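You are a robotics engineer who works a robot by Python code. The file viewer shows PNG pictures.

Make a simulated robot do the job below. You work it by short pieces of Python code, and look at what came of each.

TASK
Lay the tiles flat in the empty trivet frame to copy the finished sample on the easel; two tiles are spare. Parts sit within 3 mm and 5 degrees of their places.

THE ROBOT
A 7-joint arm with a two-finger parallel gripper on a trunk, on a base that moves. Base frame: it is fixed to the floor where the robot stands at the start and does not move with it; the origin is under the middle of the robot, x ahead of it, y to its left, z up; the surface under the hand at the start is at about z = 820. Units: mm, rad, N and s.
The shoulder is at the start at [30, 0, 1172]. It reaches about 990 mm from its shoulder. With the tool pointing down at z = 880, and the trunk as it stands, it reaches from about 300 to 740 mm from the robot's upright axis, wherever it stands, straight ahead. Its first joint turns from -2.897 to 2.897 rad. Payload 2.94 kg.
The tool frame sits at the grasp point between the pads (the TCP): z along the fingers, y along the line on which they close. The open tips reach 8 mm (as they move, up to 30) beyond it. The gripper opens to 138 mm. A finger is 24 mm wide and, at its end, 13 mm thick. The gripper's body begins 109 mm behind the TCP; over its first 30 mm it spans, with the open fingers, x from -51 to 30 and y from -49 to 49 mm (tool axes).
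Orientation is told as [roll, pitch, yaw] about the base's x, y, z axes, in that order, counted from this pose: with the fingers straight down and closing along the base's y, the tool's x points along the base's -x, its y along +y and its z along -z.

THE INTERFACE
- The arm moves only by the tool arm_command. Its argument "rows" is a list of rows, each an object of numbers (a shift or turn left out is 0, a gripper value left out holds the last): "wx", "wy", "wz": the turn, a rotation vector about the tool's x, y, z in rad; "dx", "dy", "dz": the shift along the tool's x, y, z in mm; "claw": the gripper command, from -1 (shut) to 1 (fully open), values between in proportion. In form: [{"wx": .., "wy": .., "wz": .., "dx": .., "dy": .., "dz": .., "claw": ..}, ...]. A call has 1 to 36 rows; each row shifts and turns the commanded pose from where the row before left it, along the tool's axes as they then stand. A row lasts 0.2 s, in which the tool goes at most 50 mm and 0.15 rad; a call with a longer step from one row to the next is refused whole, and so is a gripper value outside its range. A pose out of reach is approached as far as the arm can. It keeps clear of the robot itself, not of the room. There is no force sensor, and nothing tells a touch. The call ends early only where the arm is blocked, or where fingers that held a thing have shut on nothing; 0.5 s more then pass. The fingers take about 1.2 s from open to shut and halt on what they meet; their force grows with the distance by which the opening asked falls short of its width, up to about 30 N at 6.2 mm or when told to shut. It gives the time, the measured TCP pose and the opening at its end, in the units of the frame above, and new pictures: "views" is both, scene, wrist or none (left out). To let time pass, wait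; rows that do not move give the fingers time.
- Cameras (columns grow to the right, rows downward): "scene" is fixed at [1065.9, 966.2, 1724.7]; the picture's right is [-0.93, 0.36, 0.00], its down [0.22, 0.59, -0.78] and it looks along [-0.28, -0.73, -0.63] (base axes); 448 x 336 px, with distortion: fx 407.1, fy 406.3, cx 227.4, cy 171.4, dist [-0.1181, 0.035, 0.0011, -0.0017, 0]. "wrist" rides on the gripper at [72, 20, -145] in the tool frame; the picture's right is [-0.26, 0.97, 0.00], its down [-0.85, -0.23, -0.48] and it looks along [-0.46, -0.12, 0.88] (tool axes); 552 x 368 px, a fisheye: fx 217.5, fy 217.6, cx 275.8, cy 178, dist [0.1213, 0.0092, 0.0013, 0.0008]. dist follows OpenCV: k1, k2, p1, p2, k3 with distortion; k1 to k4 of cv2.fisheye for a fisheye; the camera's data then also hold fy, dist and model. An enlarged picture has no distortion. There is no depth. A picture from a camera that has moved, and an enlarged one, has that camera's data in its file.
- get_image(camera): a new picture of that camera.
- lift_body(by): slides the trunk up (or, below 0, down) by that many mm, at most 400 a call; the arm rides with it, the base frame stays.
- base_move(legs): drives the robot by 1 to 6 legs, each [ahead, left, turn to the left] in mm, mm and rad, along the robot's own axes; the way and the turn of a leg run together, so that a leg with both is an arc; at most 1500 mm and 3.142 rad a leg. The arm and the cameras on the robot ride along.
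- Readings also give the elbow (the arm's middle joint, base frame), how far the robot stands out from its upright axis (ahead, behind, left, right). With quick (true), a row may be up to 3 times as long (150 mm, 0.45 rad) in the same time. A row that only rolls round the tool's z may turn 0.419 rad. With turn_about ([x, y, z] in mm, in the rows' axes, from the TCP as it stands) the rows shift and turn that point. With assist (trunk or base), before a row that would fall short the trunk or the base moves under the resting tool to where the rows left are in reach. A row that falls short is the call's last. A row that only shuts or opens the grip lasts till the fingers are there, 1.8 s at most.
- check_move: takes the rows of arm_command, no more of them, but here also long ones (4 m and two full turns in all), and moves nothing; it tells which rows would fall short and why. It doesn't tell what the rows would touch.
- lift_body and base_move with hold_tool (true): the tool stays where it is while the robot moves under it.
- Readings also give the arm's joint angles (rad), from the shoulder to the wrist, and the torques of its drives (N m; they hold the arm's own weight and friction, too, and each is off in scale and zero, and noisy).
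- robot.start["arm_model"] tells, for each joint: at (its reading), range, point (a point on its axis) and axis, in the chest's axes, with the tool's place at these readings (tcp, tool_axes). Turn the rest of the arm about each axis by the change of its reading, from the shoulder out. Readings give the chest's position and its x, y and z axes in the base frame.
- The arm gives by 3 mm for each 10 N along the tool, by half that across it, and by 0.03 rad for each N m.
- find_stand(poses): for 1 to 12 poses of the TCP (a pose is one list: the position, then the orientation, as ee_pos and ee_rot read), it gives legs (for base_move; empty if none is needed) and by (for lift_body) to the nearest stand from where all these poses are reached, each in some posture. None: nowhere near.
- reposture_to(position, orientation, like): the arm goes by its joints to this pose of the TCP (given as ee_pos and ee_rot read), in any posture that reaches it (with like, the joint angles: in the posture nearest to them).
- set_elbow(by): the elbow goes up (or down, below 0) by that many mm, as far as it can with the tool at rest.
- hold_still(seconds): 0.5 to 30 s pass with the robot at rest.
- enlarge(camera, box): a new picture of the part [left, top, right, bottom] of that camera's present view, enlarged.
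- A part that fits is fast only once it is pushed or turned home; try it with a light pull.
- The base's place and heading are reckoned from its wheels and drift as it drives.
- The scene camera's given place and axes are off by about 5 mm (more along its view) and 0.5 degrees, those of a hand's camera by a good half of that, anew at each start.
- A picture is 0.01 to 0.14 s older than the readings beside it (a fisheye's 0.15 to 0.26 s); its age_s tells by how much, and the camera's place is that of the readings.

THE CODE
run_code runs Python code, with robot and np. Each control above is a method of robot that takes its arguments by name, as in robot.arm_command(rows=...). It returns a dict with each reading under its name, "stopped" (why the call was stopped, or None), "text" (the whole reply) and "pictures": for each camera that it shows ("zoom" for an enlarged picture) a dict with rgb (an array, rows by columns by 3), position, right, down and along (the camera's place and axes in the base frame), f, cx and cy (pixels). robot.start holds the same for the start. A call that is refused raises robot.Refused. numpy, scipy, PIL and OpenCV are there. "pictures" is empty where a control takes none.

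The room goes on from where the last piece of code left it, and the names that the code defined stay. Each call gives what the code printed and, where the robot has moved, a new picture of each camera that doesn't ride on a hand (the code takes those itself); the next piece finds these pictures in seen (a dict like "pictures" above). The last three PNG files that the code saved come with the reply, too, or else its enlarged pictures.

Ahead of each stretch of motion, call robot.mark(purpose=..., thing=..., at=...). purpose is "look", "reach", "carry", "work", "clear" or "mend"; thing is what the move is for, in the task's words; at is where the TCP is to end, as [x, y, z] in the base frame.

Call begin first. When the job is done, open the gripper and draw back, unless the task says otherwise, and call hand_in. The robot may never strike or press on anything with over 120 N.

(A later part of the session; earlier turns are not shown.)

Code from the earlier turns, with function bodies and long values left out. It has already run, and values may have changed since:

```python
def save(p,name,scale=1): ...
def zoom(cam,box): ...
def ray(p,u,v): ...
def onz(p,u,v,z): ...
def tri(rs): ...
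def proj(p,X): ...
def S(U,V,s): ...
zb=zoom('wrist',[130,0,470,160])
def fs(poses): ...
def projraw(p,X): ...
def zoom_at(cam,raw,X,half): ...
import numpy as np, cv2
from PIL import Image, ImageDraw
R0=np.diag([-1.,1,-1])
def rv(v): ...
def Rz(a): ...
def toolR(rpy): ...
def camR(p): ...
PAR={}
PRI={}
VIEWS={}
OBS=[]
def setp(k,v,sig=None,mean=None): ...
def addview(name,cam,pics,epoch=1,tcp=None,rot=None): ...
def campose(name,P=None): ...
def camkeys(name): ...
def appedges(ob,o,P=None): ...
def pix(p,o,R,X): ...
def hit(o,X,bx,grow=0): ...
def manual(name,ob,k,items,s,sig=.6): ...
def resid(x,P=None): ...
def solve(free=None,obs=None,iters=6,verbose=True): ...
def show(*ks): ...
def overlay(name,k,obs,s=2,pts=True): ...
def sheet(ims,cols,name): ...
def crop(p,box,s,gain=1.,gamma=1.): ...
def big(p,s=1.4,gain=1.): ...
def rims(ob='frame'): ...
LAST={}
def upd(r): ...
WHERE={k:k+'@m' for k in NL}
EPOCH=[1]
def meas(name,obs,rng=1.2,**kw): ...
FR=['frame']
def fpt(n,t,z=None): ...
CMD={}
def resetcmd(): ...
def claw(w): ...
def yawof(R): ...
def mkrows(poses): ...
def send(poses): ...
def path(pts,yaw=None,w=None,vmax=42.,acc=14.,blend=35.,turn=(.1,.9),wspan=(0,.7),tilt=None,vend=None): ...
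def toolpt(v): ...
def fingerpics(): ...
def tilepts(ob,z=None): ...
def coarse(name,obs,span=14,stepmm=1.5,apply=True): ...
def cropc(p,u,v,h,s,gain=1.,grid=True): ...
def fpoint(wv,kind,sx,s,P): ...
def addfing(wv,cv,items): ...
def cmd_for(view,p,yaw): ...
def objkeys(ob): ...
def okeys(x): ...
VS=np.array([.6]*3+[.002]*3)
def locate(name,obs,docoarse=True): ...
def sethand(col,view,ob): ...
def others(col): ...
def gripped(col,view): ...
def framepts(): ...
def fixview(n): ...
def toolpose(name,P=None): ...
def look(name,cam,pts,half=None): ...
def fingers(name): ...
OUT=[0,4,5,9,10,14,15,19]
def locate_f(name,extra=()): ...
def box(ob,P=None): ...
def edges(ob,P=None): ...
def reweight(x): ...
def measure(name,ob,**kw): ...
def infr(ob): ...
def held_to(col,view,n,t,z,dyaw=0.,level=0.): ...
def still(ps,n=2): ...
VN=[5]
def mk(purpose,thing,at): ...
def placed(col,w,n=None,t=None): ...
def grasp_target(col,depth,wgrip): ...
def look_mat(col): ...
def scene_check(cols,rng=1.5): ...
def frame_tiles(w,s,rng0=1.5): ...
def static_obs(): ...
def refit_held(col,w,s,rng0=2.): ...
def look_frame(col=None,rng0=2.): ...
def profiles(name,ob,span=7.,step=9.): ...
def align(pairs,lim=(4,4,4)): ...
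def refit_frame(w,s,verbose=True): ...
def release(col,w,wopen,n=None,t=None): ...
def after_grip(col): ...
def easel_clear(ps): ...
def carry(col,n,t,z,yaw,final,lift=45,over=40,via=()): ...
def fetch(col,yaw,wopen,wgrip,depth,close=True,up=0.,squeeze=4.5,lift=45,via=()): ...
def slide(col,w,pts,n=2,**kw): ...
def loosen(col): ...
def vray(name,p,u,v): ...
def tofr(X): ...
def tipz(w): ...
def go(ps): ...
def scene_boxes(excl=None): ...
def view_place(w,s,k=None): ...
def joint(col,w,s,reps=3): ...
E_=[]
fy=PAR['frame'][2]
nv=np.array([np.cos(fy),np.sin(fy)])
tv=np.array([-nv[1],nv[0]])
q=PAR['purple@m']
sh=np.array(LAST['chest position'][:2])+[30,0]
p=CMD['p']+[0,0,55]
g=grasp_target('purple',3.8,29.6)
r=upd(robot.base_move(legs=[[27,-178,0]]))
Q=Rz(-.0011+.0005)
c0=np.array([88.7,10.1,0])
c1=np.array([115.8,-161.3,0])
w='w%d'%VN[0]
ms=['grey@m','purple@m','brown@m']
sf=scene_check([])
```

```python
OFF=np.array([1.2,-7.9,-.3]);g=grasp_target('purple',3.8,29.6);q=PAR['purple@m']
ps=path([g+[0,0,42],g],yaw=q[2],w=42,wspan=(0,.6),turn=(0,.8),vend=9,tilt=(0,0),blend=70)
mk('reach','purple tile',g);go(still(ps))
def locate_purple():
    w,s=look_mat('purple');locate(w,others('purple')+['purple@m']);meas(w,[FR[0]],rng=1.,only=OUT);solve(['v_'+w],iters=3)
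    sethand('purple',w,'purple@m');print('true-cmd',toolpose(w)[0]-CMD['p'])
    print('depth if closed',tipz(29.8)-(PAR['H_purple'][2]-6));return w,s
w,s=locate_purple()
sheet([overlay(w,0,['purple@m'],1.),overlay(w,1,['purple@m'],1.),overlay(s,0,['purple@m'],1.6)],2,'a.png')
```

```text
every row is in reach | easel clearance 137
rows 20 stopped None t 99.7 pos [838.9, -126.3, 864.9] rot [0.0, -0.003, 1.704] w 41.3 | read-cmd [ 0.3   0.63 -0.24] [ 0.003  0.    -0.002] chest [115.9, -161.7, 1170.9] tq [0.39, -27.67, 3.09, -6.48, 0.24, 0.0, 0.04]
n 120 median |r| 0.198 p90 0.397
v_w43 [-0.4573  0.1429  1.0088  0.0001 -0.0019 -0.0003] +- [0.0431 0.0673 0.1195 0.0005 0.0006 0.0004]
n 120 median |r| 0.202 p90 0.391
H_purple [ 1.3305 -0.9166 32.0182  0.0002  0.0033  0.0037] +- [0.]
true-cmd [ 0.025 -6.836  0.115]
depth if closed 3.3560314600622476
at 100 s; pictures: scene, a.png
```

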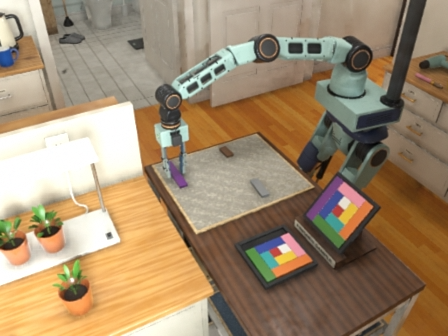

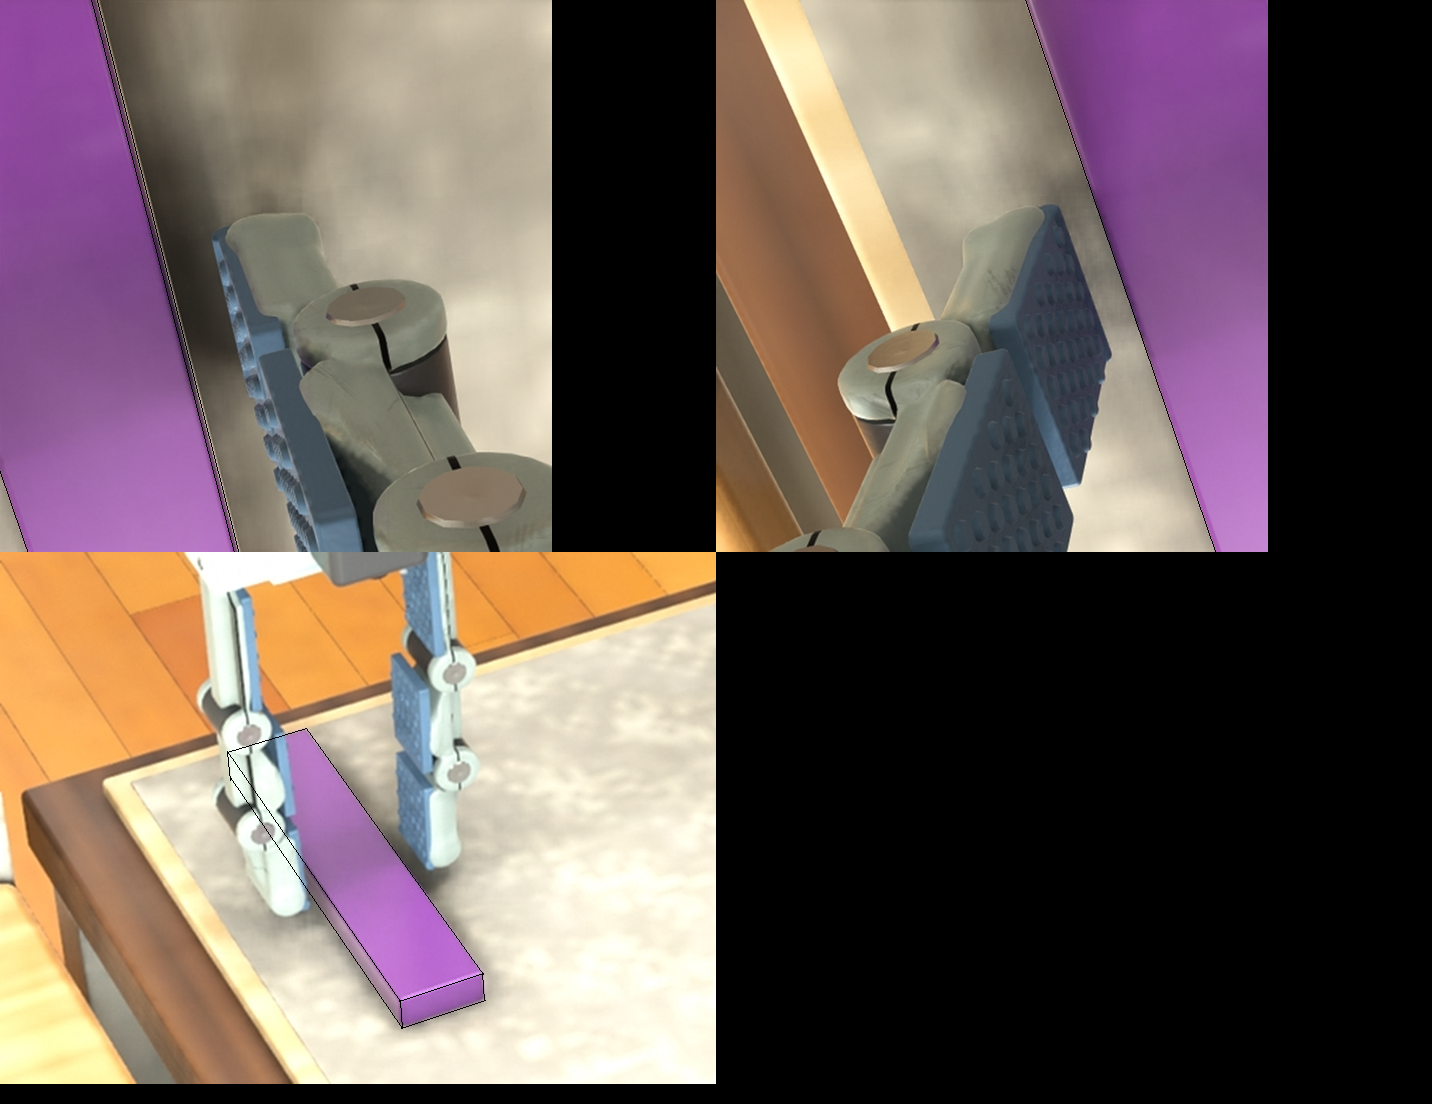

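```python
OBS[:]=[x for x in OBS if x['view']!=w];H0=PAR['H_purple'].copy()
send([(CMD['p'].copy(),CMD['R'].copy(),25.)])
OFFP=np.array([1.5,-8.2,0.]);fin=fpt(0,-60,PAR['fz'][1]+6+32+4.5)
mk('carry','purple tile',fin-OFFP)
send(still([(CMD['p']+[0,0,3],CMD['R'].copy(),None),(CMD['p']+[0,0,8],CMD['R'].copy(),None)],1))
w,s=look_mat('purple');WHERE['purple']='purple@h:'+w
H0[1]=0;setp('H_purple',H0,[1,1,1,.02,.03,.03])
locate(w,others('purple'));refit_held('purple',w,s)
sheet([overlay(w,2,[WHERE['purple']],1.),overlay(w,4,[WHERE['purple']],1.),overlay(s,0,[WHERE['purple']],1.6),big(VIEWS[s]['pics'][0],1.6)],2,'a.png')
```

```text
rows 1 stopped None t 100.9 pos [838.8, -126.3, 865.0] rot [0.001, -0.003, 1.704] w 29.6 | read-cmd [ 0.2   0.63 -0.14] [ 0.003  0.001 -0.002] chest [115.9, -161.7, 1170.9] tq [0.48, -26.79, 2.69, -6.78, 0.23, -0.07, 0.01]
rows 3 stopped None t 101.9 pos [839.5, -127.8, 873.6] rot [0.001, -0.003, 1.704] w 29.6 | read-cmd [ 0.9  -0.87  0.46] [ 0.003  0.001 -0.002] chest [116.0, -161.7, 1170.9] tq [-0.03, -27.52, 3.16, -7.75, 0.29, 0.03, 0.02]
n 57 median |r| 0.191 p90 0.336
v_w44 [-2.1357  0.869   0.7325  0.0012 -0.0062 -0.0009] +- [0.3578 0.6065 0.892  0.0019 0.0033 0.0022]
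n 84 median |r| 0.230 p90 0.585
H_purple [ 0.9516 -0.2367 33.4891 -0.0038  0.0056 -0.0115] +- [0.0604 0.0302 0.1319 0.0008 0.0093 0.0023]
HELD in frame [ 115.346 -467.011    4.852    0.485   -0.076   -0.969]
at 102 s; pictures: scene, a.png
```

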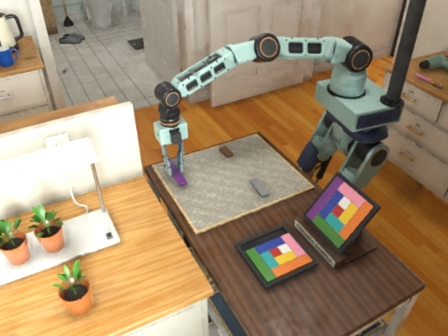

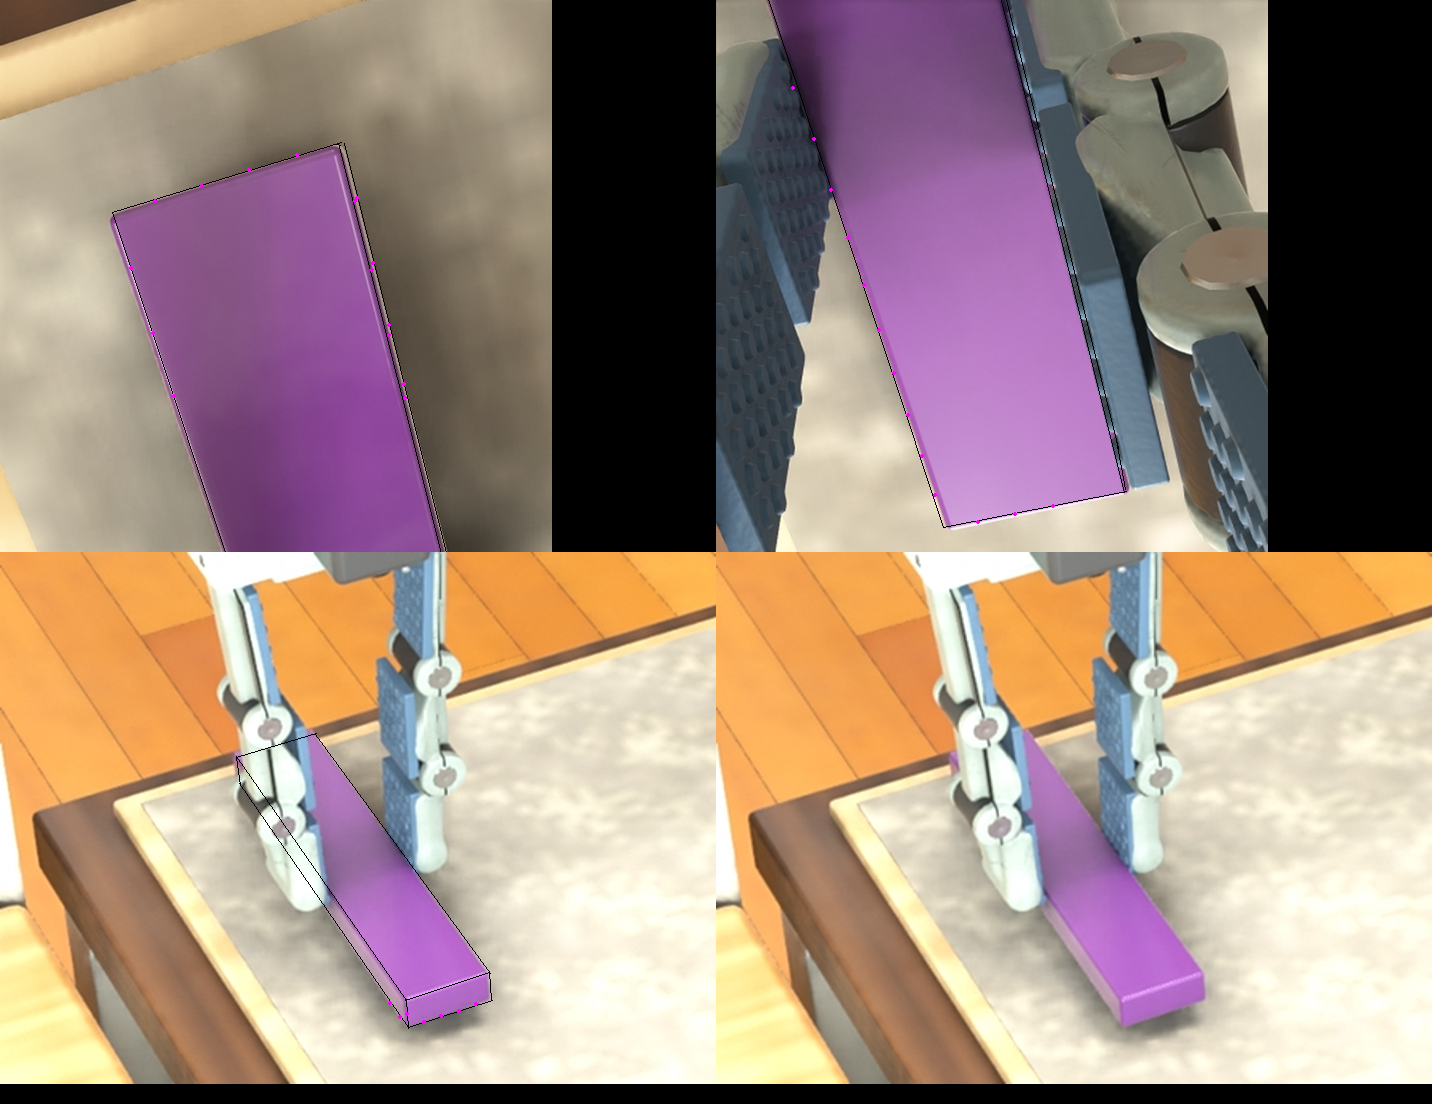

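```python
def held_wrist(col,w,H0=None):
    if H0 is not None: PAR['H_'+col][:]=H0
    ob=WHERE[col]
    for rng,ch in((2.,True),(1.,True),(.5,False)):
        meas(w,[ob],rng=rng,chroma=ch,only=[1,3,5,7] if ch else None);solve(['H_'+col],obs=[x for x in OBS if x['view']==w and x['ob']==ob],iters=4);show('H_'+col)
    x=[x for x in OBS if x['view']==w and x['ob']==ob][0];r_=resid(x);print({int(i):(round(float(np.median(r_[x['I']==i])),2),int((x['I']==i).sum())) for i in np.unique(x['I'])})
held_wrist('purple',w,H0)
WHERE['purple']='purple@h:w43';Hk=PAR['H_purple'].copy();held_wrist('purple','w43',H0+[0,-.9,0,0,0,0]);OBS[:]=[x for x in OBS if x['view']!='w43']
PAR['H_purple'][:]=Hk;WHERE['purple']='purple@h:'+w
sheet([overlay(w,2,[WHERE['purple']],1.4),overlay(w,4,[WHERE['purple']],1.4)],2,'a.png')
```

```text
n 25 median |r| 0.015 p90 0.275
H_purple [ 1.2321 -0.0912 31.9953  0.0009  0.0028  0.004 ] +- [0.1108 0.1849 0.8762 0.0025 0.0192 0.0118]
n 25 median |r| 0.015 p90 0.276
H_purple [ 1.2321 -0.0913 31.9947  0.0009  0.0028  0.004 ] +- [0.1106 0.1849 0.8761 0.0025 0.0192 0.0118]
n 42 median |r| 0.064 p90 0.174
H_purple [ 1.0328 -0.0907 32.4119 -0.0011  0.008   0.0006] +- [0.0718 0.0596 0.4204 0.0013 0.0154 0.0063]
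{1: (0.01, 18), 2: (0.02, 8), 3: (-0.07, 9), 5: (-0.01, 4), 7: (0.01, 3)}
n 26 median |r| 0.006 p90 0.277
H_purple [ 1.4458 -0.849  31.8505  0.0007  0.0052  0.0038] +- [0.1094 0.1841 0.8725 0.0026 0.0141 0.0118]
n 26 median |r| 0.006 p90 0.276
H_purple [ 1.4459 -0.849  31.8505  0.0007  0.0052  0.0038] +- [0.1094 0.1841 0.8725 0.0026 0.0141 0.0118]
n 63 median |r| 0.063 p90 0.442
H_purple [ 1.3402 -0.8108 32.1579 -0.0006  0.017   0.0007] +- [0.0657 0.0544 0.3508 0.0008 0.0098 0.0048]
{1: (-0.01, 18), 2: (0.02, 18), 3: (0.42, 18), 5: (-0.01, 4), 7: (0.02, 4), 11: (-0.11, 1)}
at 102 s; pictures: a.png
```

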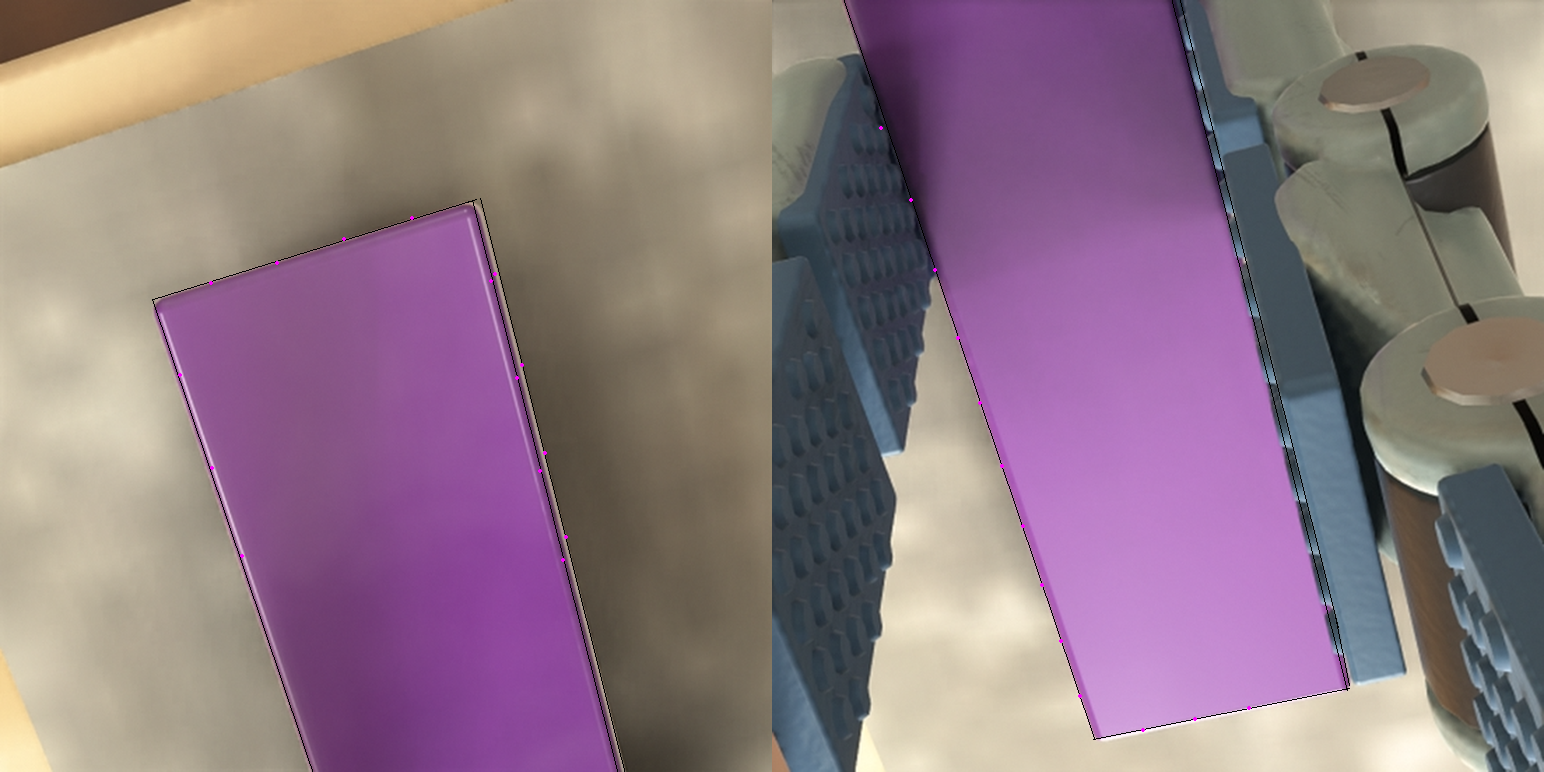

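```python
setp('H_purple',[1.1,-.09,32.2,0,.004,.002],[.3,.3,.3,.004,.008,.005])
carry('purple',0,-64,10.5,0,(0,-60),lift=28,over=30)
def look_purple():
    VN[0]+=1;w,s='w%d'%VN[0],'s%d'%VN[0]
    H=PAR['H_purple'];pts=[toolpt([0,0,25])]+[[*x,55] for x in framepts()]+[toolpt(H[:3]+[d,0,0]) for d in(-62,35,65)]+tilepts('grey@m')+tilepts('brown@m')
    look(w,'wrist',pts);look(s,'scene',[toolpt([0,0,25]),[*fpt(0,0),(52,39)]]+[fpt(a,b) for a in(-50,50) for b in(-50,45)])
    WHERE['purple']='purple@h:'+w
    held_wrist('purple',w);refit_frame(w,s);print('wrist only',infr(WHERE['purple']));joint('purple',w,s)
    sheet([overlay(w,k,[WHERE['purple'],FR[0]],1.2,pts=False) for k in(10,12)]+[overlay(s,k,[WHERE['purple']],1.7,pts=False) for k in(4,2)],2,'a.png')
    return w,s
w,s=look_purple()
```

```text
every row is in reach | easel clearance 86
rows 23 stopped None t 106.6 pos [677.4, 258.2, 877.8] rot [-0.001, 0.0, 0.124] w 29.6 | read-cmd [ 0.83 -0.8  -0.77] [-0.001 -0.     0.003] chest [115.7, -161.7, 1170.4] tq [0.02, -27.24, 1.72, -7.78, 0.22, -0.04, -0.06]
n 25 median |r| 0.028 p90 0.137
H_purple [ 1.003  -0.0046 31.9453  0.003   0.003  -0.0015] +- [0.0703 0.0606 0.2331 0.001  0.0076 0.0033]
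n 25 median |r| 0.028 p90 0.134
H_purple [ 1.003  -0.0047 31.9453  0.003   0.0031 -0.0015] +- [0.0703 0.0605 0.2329 0.001  0.0076 0.0033]
n 42 median |r| 0.066 p90 0.171
H_purple [ 1.1082 -0.1074 31.5674  0.0004  0.013   0.0027] +- [0.0623 0.0393 0.1883 0.0008 0.0066 0.0028]
{1: (-0.04, 18), 2: (0.05, 8), 3: (0.15, 9), 5: (0.01, 4), 7: (-0.02, 3)}
n 198 median |r| 0.058 p90 0.220
frame shift from start [-0.124  0.034] 0.02
w45 {0: 0.02, 5: -0.01, 10: -0.02, 11: -0.03, 15: 0.02}
wrist only [ -0.277 -62.975  11.233   0.275   0.051  -0.752]
n 371 median |r| 0.075 p90 0.286
v_w45 [ 1.0615 -0.1349  0.0698  0.0023 -0.0023  0.0006] +- [0.0517 0.0615 0.0461 0.0004 0.0008 0.0002]
H_purple [ 0.9266 -0.1864 31.8845 -0.0003  0.0058  0.0027] +- [0.0605 0.0349 0.0983 0.0008 0.0056 0.0017]
JOINT HELD [ -0.073 -63.039  10.881   0.235   0.07   -0.336]
red@f [ 0.218 -0.58   0.03 ]; white@f [-29.77   -0.767  -0.   ]; yellow@f [-14.729  29.563  -0.235]; teal@f [30.053 15.136 -0.474]; blue@f [  0.251 -30.42   -0.405]; pink@f [-59.682  -0.091  -0.196]; orange@f [-15.111  59.739  -0.12 ]; green@f [59.61  15.576 -0.045]; w45 {0: 0.04, 5: -0.02, 10: -0.04, 11: -0.05, 15: 0.05}
at 107 s; pictures: scene, a.png
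```

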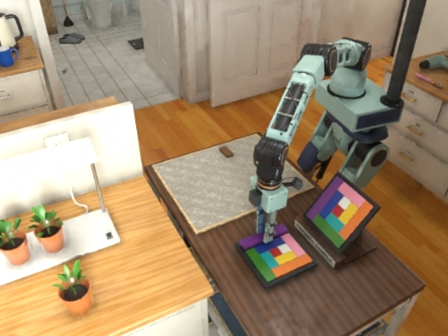

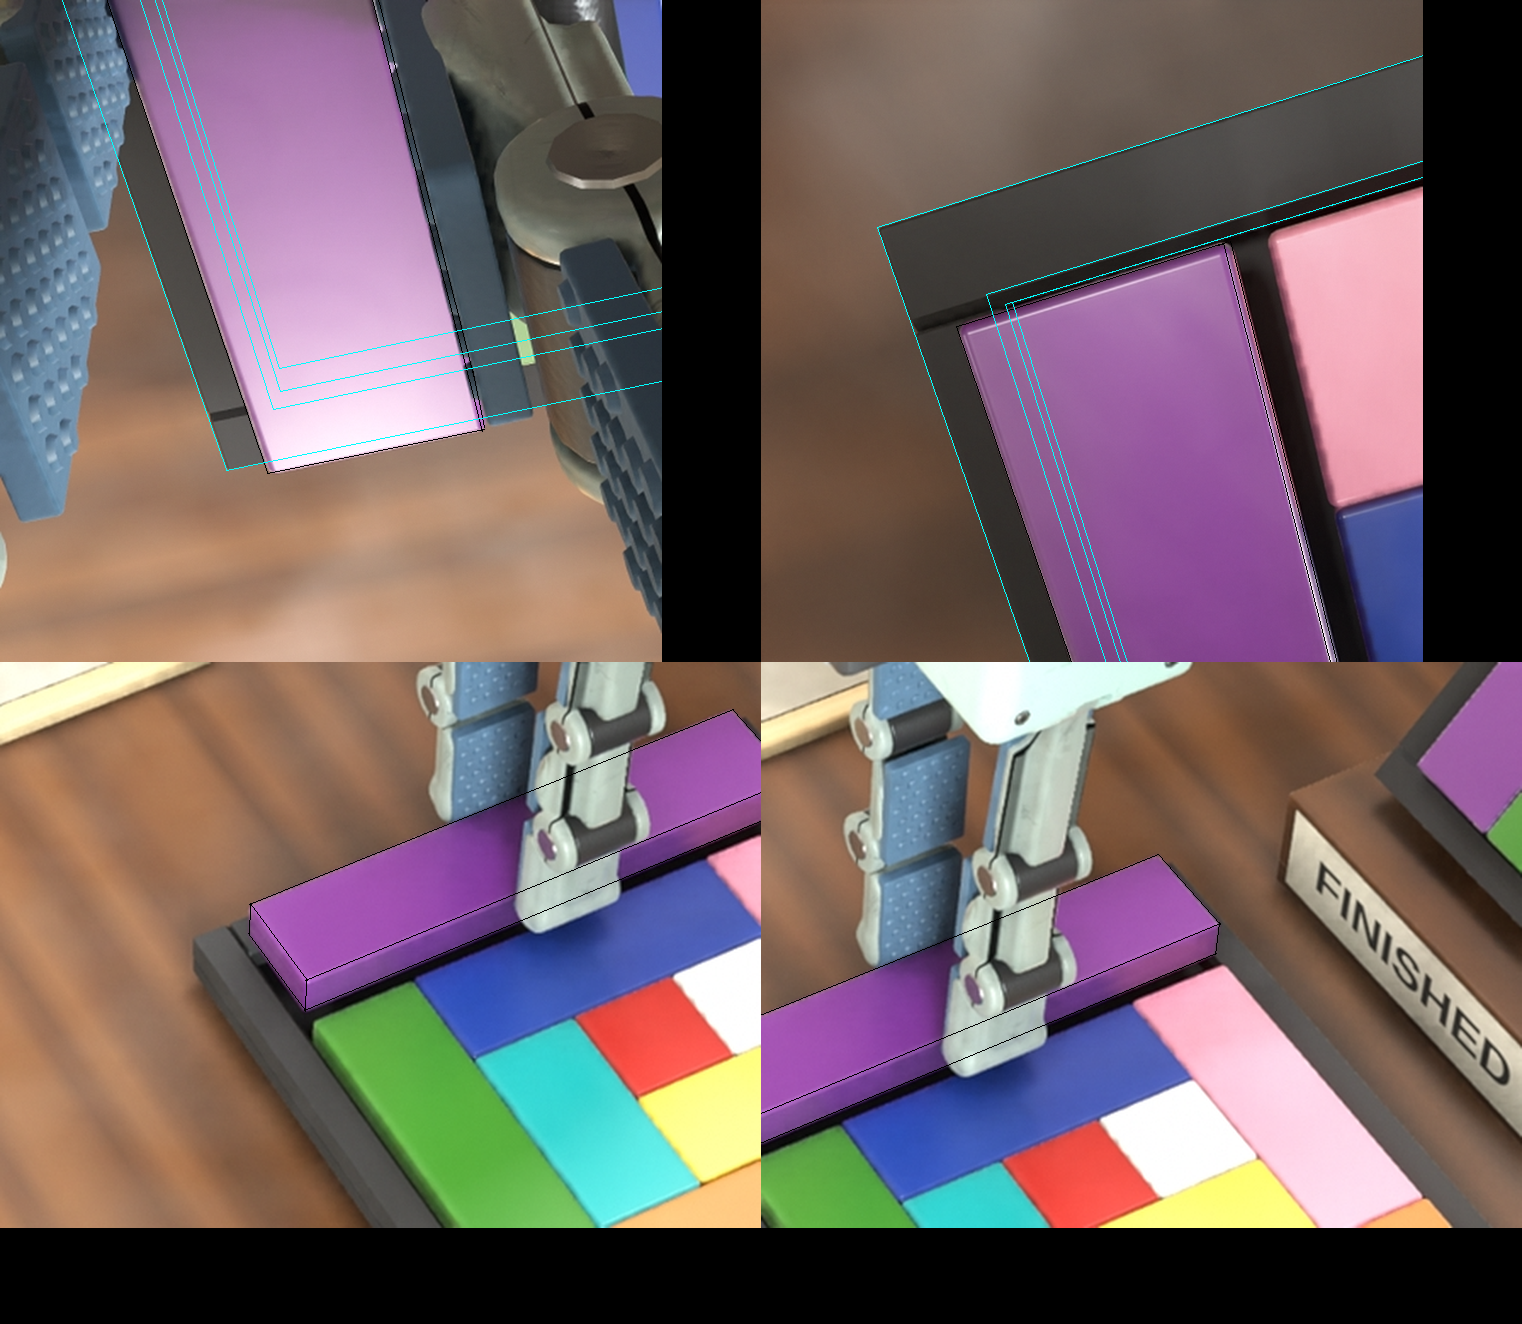

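```python
setp('H_purple',PAR['H_purple'],[.2,.2,.2,.003,.006,.004])
slide('purple',w,[(0,-62,9.3),(0,-60.6,8.4),(0,-60.1,7.5)])
w,s=look_purple()
```

```text
rows 5 stopped None t 107.7 pos [678.6, 261.6, 875.1] rot [-0.001, -0.002, 0.115] w 29.6 | read-cmd [ 2.31 -0.32 -0.09] [-0.001 -0.002 -0.002] chest [115.7, -161.7, 1170.4] tq [0.25, -27.62, 1.25, -7.42, 0.22, -0.03, 0.03]
n 25 median |r| 0.026 p90 0.067
H_purple [ 1.1229  0.0254 31.7546  0.0031  0.0046 -0.0014] +- [0.0606 0.0488 0.1664 0.0009 0.0058 0.0025]
n 25 median |r| 0.024 p90 0.066
H_purple [ 1.123   0.0288 31.7567  0.003   0.0046 -0.0014] +- [0.0606 0.0486 0.1663 0.0009 0.0058 0.0025]
n 42 median |r| 0.078 p90 0.151
H_purple [ 1.0907 -0.1106 31.5994 -0.0001  0.0117  0.0036] +- [0.06   0.0359 0.1474 0.0008 0.0052 0.0023]
{1: (-0.05, 18), 2: (0.07, 8), 3: (0.15, 9), 5: (0.03, 4), 7: (-0.02, 3)}
n 197 median |r| 0.059 p90 0.214
frame shift from start [-0.126  0.033] 0.02
w46 {0: 0.02, 5: -0.03, 10: -0.04, 11: -0.0, 15: 0.01}
wrist only [ -0.059 -60.666   8.192  -0.234   0.119  -0.66 ]
n 339 median |r| 0.058 p90 0.290
v_w46 [-0.7835  0.9995 -0.4006  0.0006 -0.0003  0.0013] +- [0.0529 0.0644 0.0456 0.0004 0.0008 0.0002]
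H_purple [ 0.791  -0.1537 31.6197 -0.0011  0.0092  0.0077] +- [0.0834 0.0335 0.0961 0.0007 0.0048 0.0018]
JOINT HELD [  0.233 -60.687   8.167  -0.292   0.308  -0.49 ]
red@f [ 0.24  -0.684 -0.108]; white@f [-29.651  -0.29    0.005]; yellow@f [-14.709  29.509  -0.185]; teal@f [30.078 15.15  -0.481]; blue@f [  0.244 -29.999   0.012]; pink@f [-59.75   -0.553  -0.231]; orange@f [-15.11   59.71   -0.047]; green@f [59.587 15.626 -0.147]; w46 {0: 0.04, 5: -0.05, 10: -0.04, 11: -0.01, 15: 0.01}
at 108 s; pictures: scene, a.png
```

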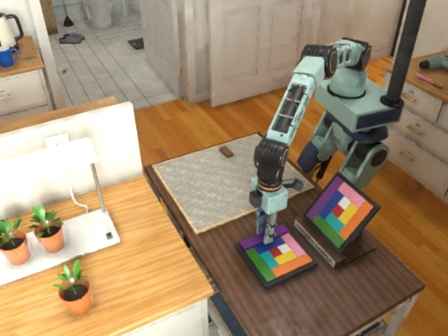

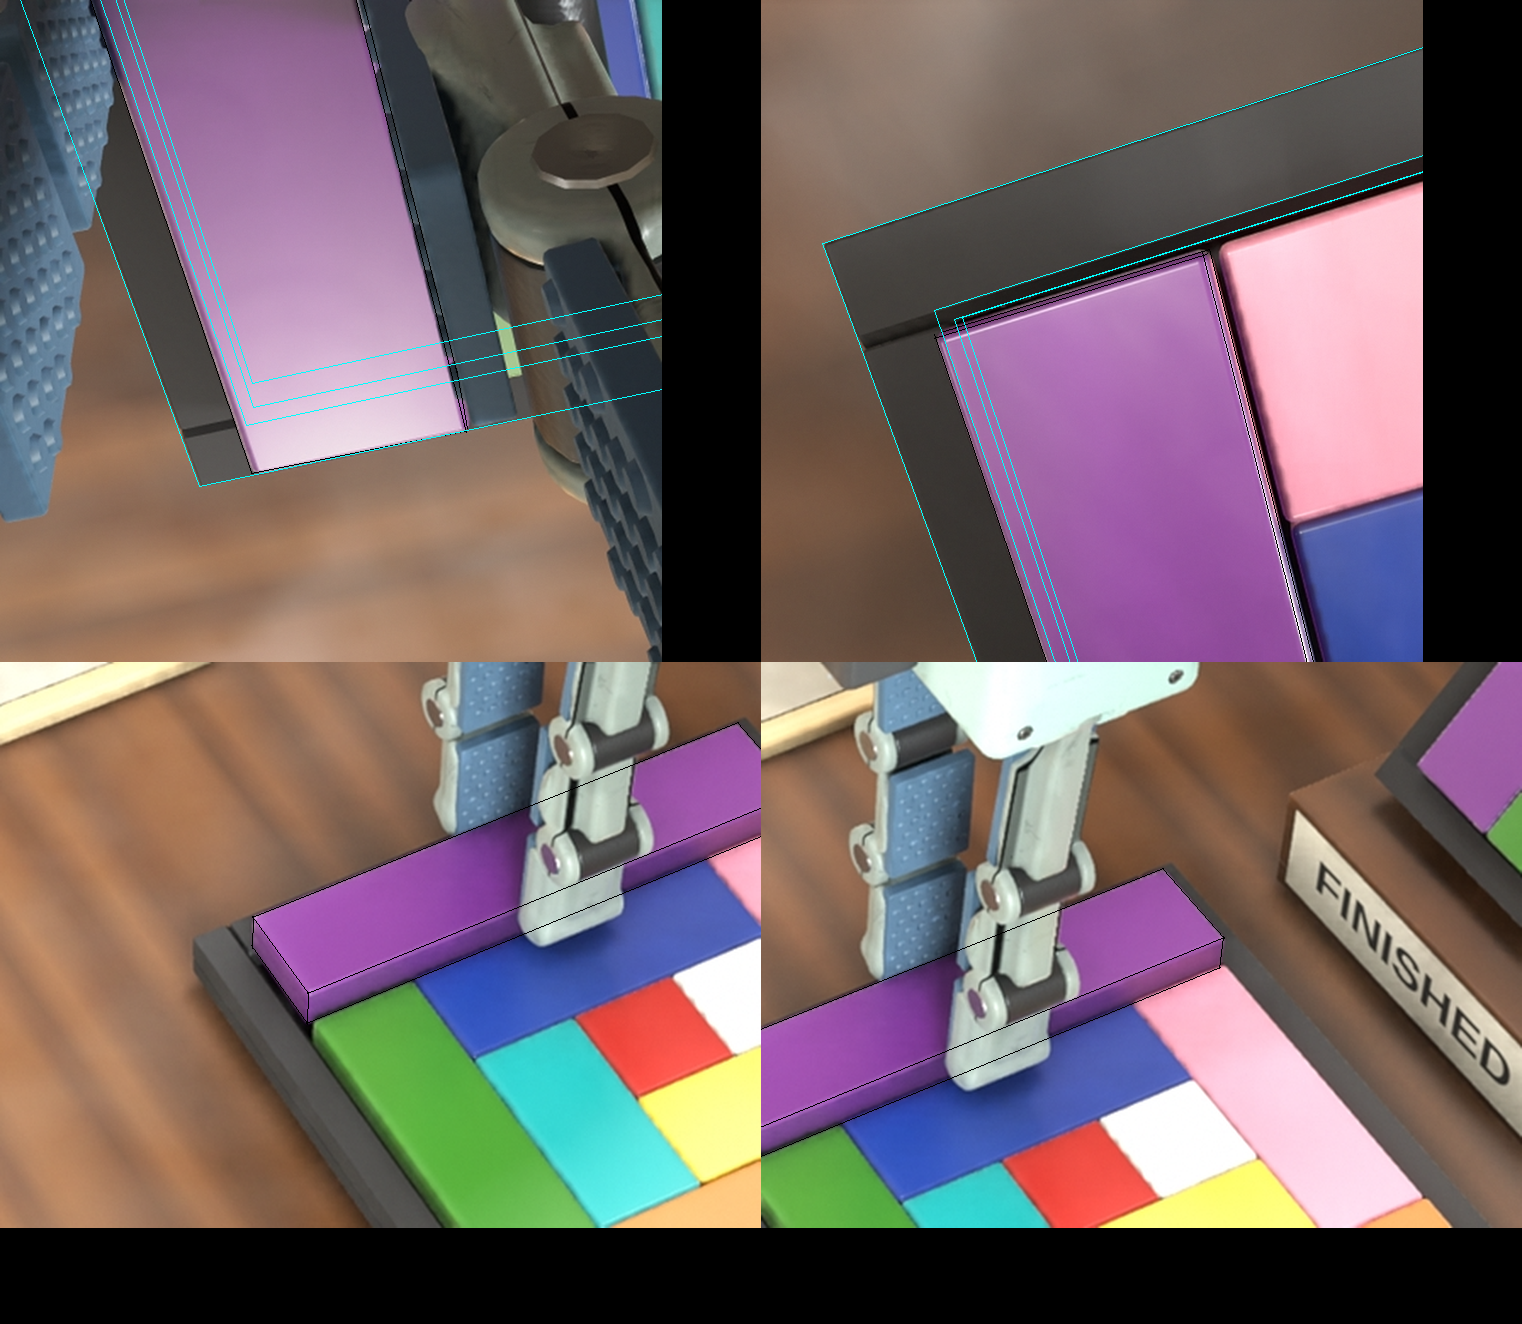

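```python
setp('H_purple',[1.0,-.12,31.7,0,.006,.003],[.2,.2,.2,.003,.006,.004])
slide('purple',w,[(0,-60.1,7.4),(0,-59.9,5.8),(0,-59.9,4.5)],dyaw=-.05)
w,s=look_purple()
```

```text
rows 5 stopped None t 108.8 pos [676.2, 262.3, 871.9] rot [0.0, -0.002, 0.115] w 29.6 | read-cmd [ 0.02 -0.37  0.3 ] [ 0.    -0.002 -0.005] chest [115.5, -161.9, 1170.4] tq [0.15, -26.3, 1.75, -6.55, 0.28, -0.1, 0.02]
n 25 median |r| 0.079 p90 0.308
H_purple [ 1.385  -0.247  31.7378  0.001   0.0063  0.0045] +- [0.0834 0.0528 0.1724 0.001  0.0059 0.0028]
n 25 median |r| 0.071 p90 0.310
H_purple [ 1.3838 -0.2301 31.7386  0.0014  0.0063  0.0046] +- [0.0835 0.0523 0.1724 0.001  0.0059 0.0028]
n 42 median |r| 0.031 p90 0.178
H_purple [ 1.1221 -0.1416 31.5207  0.0003  0.0108  0.0042] +- [0.0598 0.036  0.1464 0.0008 0.0052 0.0023]
{1: (-0.02, 18), 2: (0.05, 8), 3: (-0.17, 9), 5: (0.02, 4), 7: (-0.0, 3)}
n 200 median |r| 0.066 p90 0.221
frame shift from start [-0.125  0.033] 0.02
w47 {0: 0.02, 5: -0.02, 10: -0.03, 11: -0.02, 15: 0.01}
wrist only [ -0.341 -59.659   4.575  -0.199   0.159  -0.689]
n 348 median |r| 0.062 p90 0.253
v_w47 [-0.5061  1.5491  0.5181  0.0011  0.0006  0.0014] +- [0.0504 0.0645 0.044  0.0004 0.0008 0.0002]
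H_purple [ 1.1233 -0.2057 31.5693  0.0007  0.0014  0.0037] +- [0.056  0.0427 0.1042 0.0008 0.0054 0.0017]
JOINT HELD [ -0.342 -59.719   4.515  -0.178   0.125  -0.145]
red@f [ 0.244 -0.734  0.068]; white@f [-29.759  -0.285  -0.015]; yellow@f [-14.692  29.504  -0.208]; teal@f [30.081 15.156 -0.479]; blue@f [  0.258 -29.904   0.01 ]; pink@f [-59.706   0.224  -0.08 ]; orange@f [-15.054  59.761  -0.118]; green@f [59.614 15.587 -0.099]; w47 {0: 0.02, 5: -0.04, 10: -0.03, 11: -0.02, 15: 0.01}
at 109 s; pictures: scene, a.png
```

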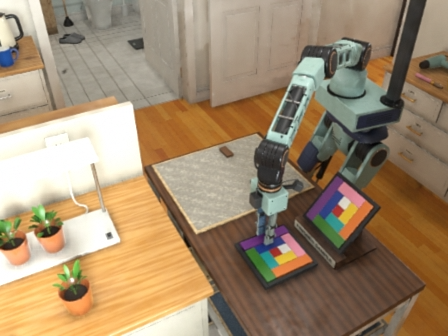

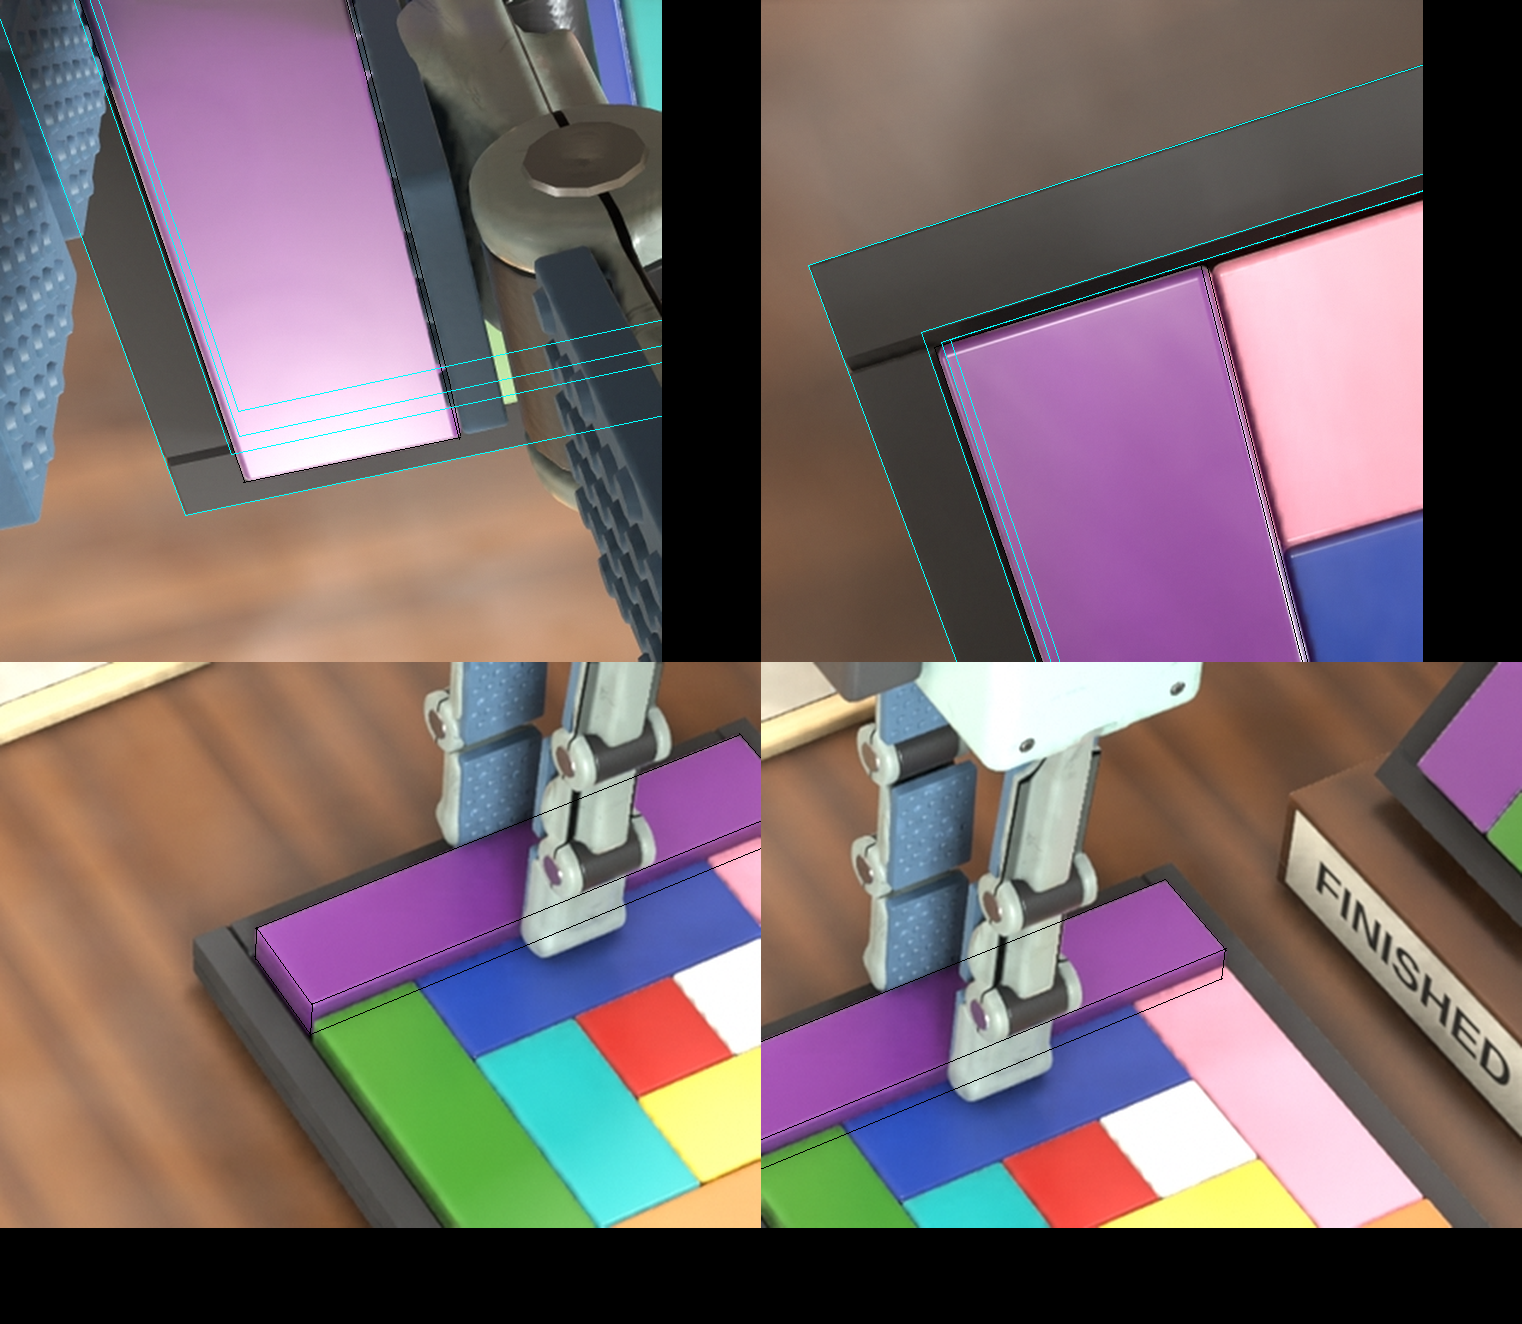

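```python
release('purple',w,37)
sf=scene_check([]);raw=robot.get_image(camera='wrist')['pictures']['wrist']
wz=zoom_at('wrist',raw,fpt(-10,-20)-OFFP,130)
sheet([big(VIEWS[sf]['pics'][0],2.2),big(wz,1.35)],2,'a.png')
```

```text
rows 1 stopped None t 109.4 pos [676.1, 262.3, 872.1] rot [0.002, -0.002, 0.125] w 36.9 | read-cmd [-0.08 -0.37  0.5 ] [ 0.002 -0.002  0.005] chest [115.5, -161.9, 1170.4] tq [0.37, -24.63, 1.27, -7.02, 0.25, -0.29, 0.02]
at 109 s; pictures: scene, a.png
```

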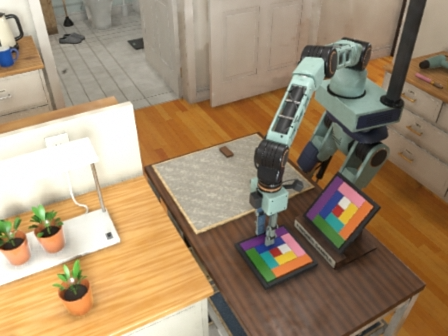

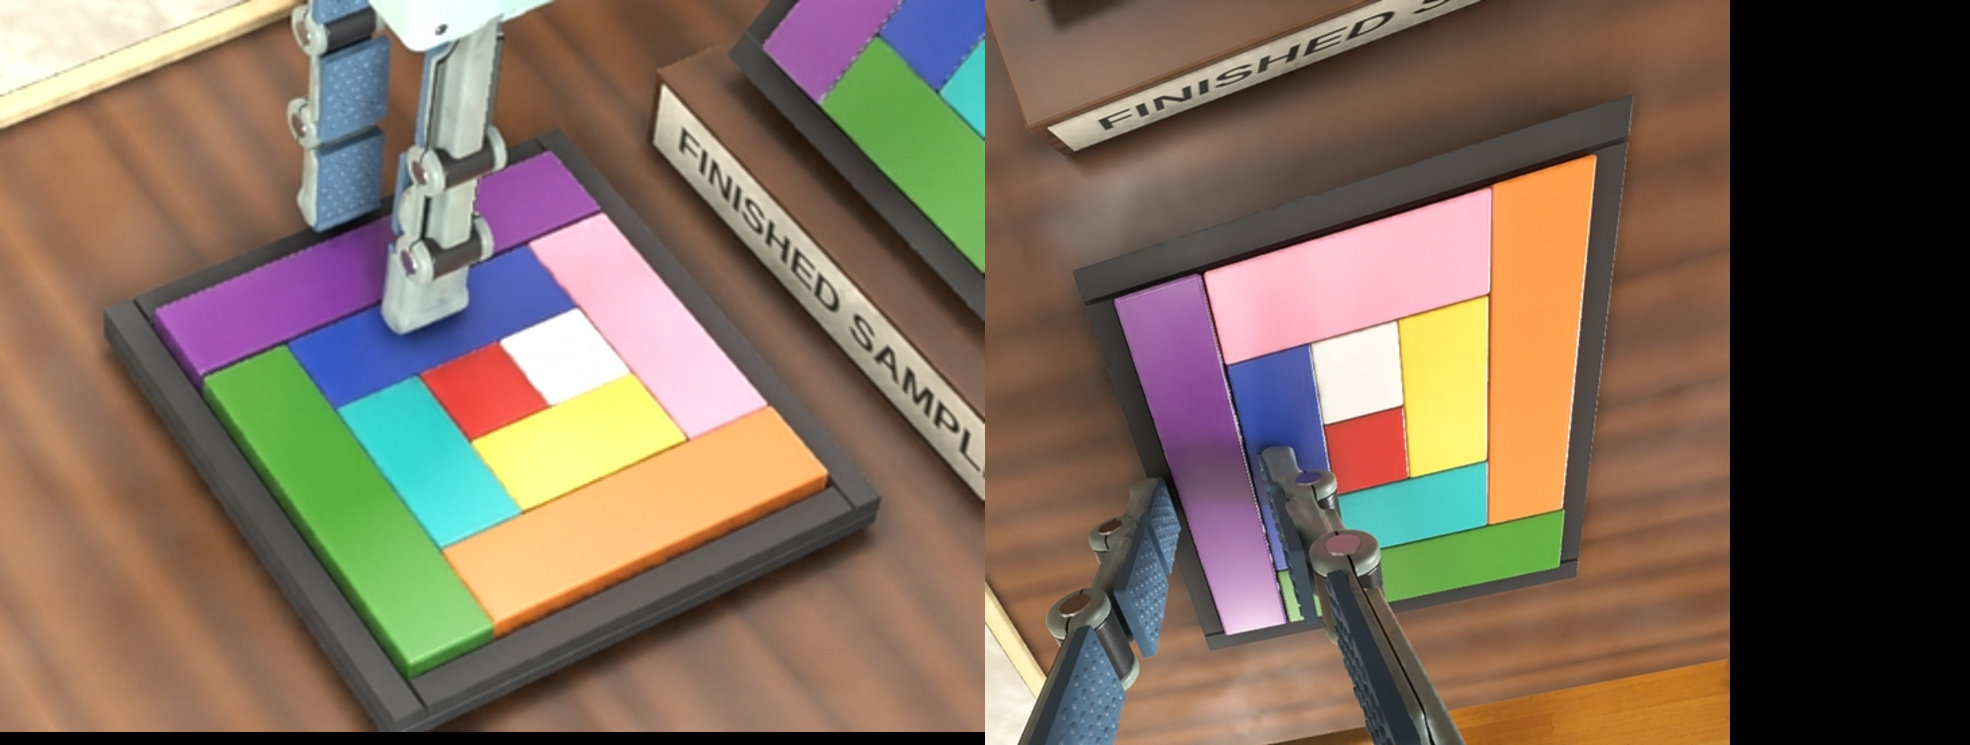

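```python
end=CMD['p']+[-30,-130,170];mk('clear','trivet frame',end)
go(still(path([CMD['p']+[0,0,70],end],w=138,wspan=(.3,.95),blend=50,acc=12),2))
VN[0]+=1;w,s='w%d'%VN[0],'s%d'%VN[0]
look(w,'wrist',[[*x,35] for x in framepts()]+tilepts('grey@m')+tilepts('brown@m')+[[*fpt(0,0),75]]);look(s,'scene',[[*fpt(0,0),(52,39)],fpt(0,0)]+[fpt(a,b) for a in(-45,45) for b in(-45,45)]+[box(k)[0] for k in('grey@m','brown@m')])
refit_frame(w,s)
NOM=dict(red=(0,0,1,1),white=(-30,0,1,1),yellow=(-15,30,2,1),teal=(30,15,1,2),blue=(0,-30,3,1),pink=(-60,0,1,3),orange=(-15,60,4,1),green=(60,15,1,4),purple=(0,-60,5,1))
def ortho(name,k,ppm=4.):
    p=VIEWS[name]['pics'][k];o,R=campose(name);g=(np.arange(int(190*ppm))+.5)/ppm-95;T,N=np.meshgrid(g,g);q=PAR[FR[0]]
    X=np.stack([N,T,0*N],-1).reshape(-1,3)@Rz(q[2]).T+[q[0],q[1],PAR['fz'][1]+11.7];uv=pix(p,o,R,X).reshape(*N.shape,2).astype(np.float32)
    im=Image.fromarray(cv2.remap(p['rgb'],uv[...,0],uv[...,1],cv2.INTER_CUBIC));d=ImageDraw.Draw(im)
    for n,t,a,b in NOM.values(): d.rectangle([(t-15*b+95)*ppm,(n-15*a+95)*ppm,(t+15*b+95)*ppm,(n+15*a+95)*ppm],outline=(0,0,0))
    return im
frame_tiles(w,s,1.)
for k,v in NOM.items(): print(k,(infr(k+'@f')[:2]-v[:2]).round(1))
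print('spares moved',[align([(s,k)],(4,4,0)) for k in('grey@m','brown@m')])
sheet([ortho(s,0),ortho(w,len(VIEWS[w]['pics'])-1)],2,'a.png');save(zoom('scene',[228,165,390,295]),'b.png',3)
```

```text
every row is in reach | easel clearance 83
rows 11 stopped None t 111.8 pos [644.5, 132.8, 1041.7] rot [-0.003, 0.0, 0.117] w 137.8 | read-cmd [-1.68  0.13  0.1 ] [-0.003 -0.    -0.003] chest [115.6, -161.7, 1170.4] tq [0.14, -22.15, 1.5, -7.61, 0.25, 0.08, -0.02]
n 339 median |r| 0.068 p90 0.281
frame shift from start [-0.095  0.062] 0.03
w49 {0: -0.02, 1: 0.07, 2: 0.03, 4: -0.04, 5: -0.06, 10: 0.04, 11: -0.05, 12: -0.19, 14: 0.06, 15: -0.14}
n 291 median |r| 0.082 p90 0.466
red@f [ 0.243 -0.685 -0.047] +- [0.14 0.09]
white@f [-29.545   0.103  -0.073] +- [0.14 0.15]
yellow@f [-14.484  29.595  -0.035] +- [0.14 0.05]
teal@f [30.078 15.164 -0.421] +- [0.09 0.15]
blue@f [  0.035 -29.473  -0.072] +- [0.14 0.1 ]
pink@f [-59.634   0.326  -0.287] +- [0.06 0.15]
orange@f [-14.775  59.824  -0.206] +- [0.08 0.05]
green@f [60.063 15.565 -0.152] +- [0.07 0.09]
purple@f [ -0.089 -60.44    0.061] +- [0.09 0.05]
red [ 0.2 -0.7]
white [0.5 0.1]
yellow [ 0.5 -0.4]
teal [0.1 0.2]
blue [0.  0.5]
pink [0.4 0.3]
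orange [ 0.2 -0.2]
green [0.1 0.6]
purple [-0.1 -0.4]
spares moved [array([0.  , 0.25, 0.  ]), array([0.25, 0.25, 0.  ])]
at 112 s; pictures: scene, a.png, b.png
```

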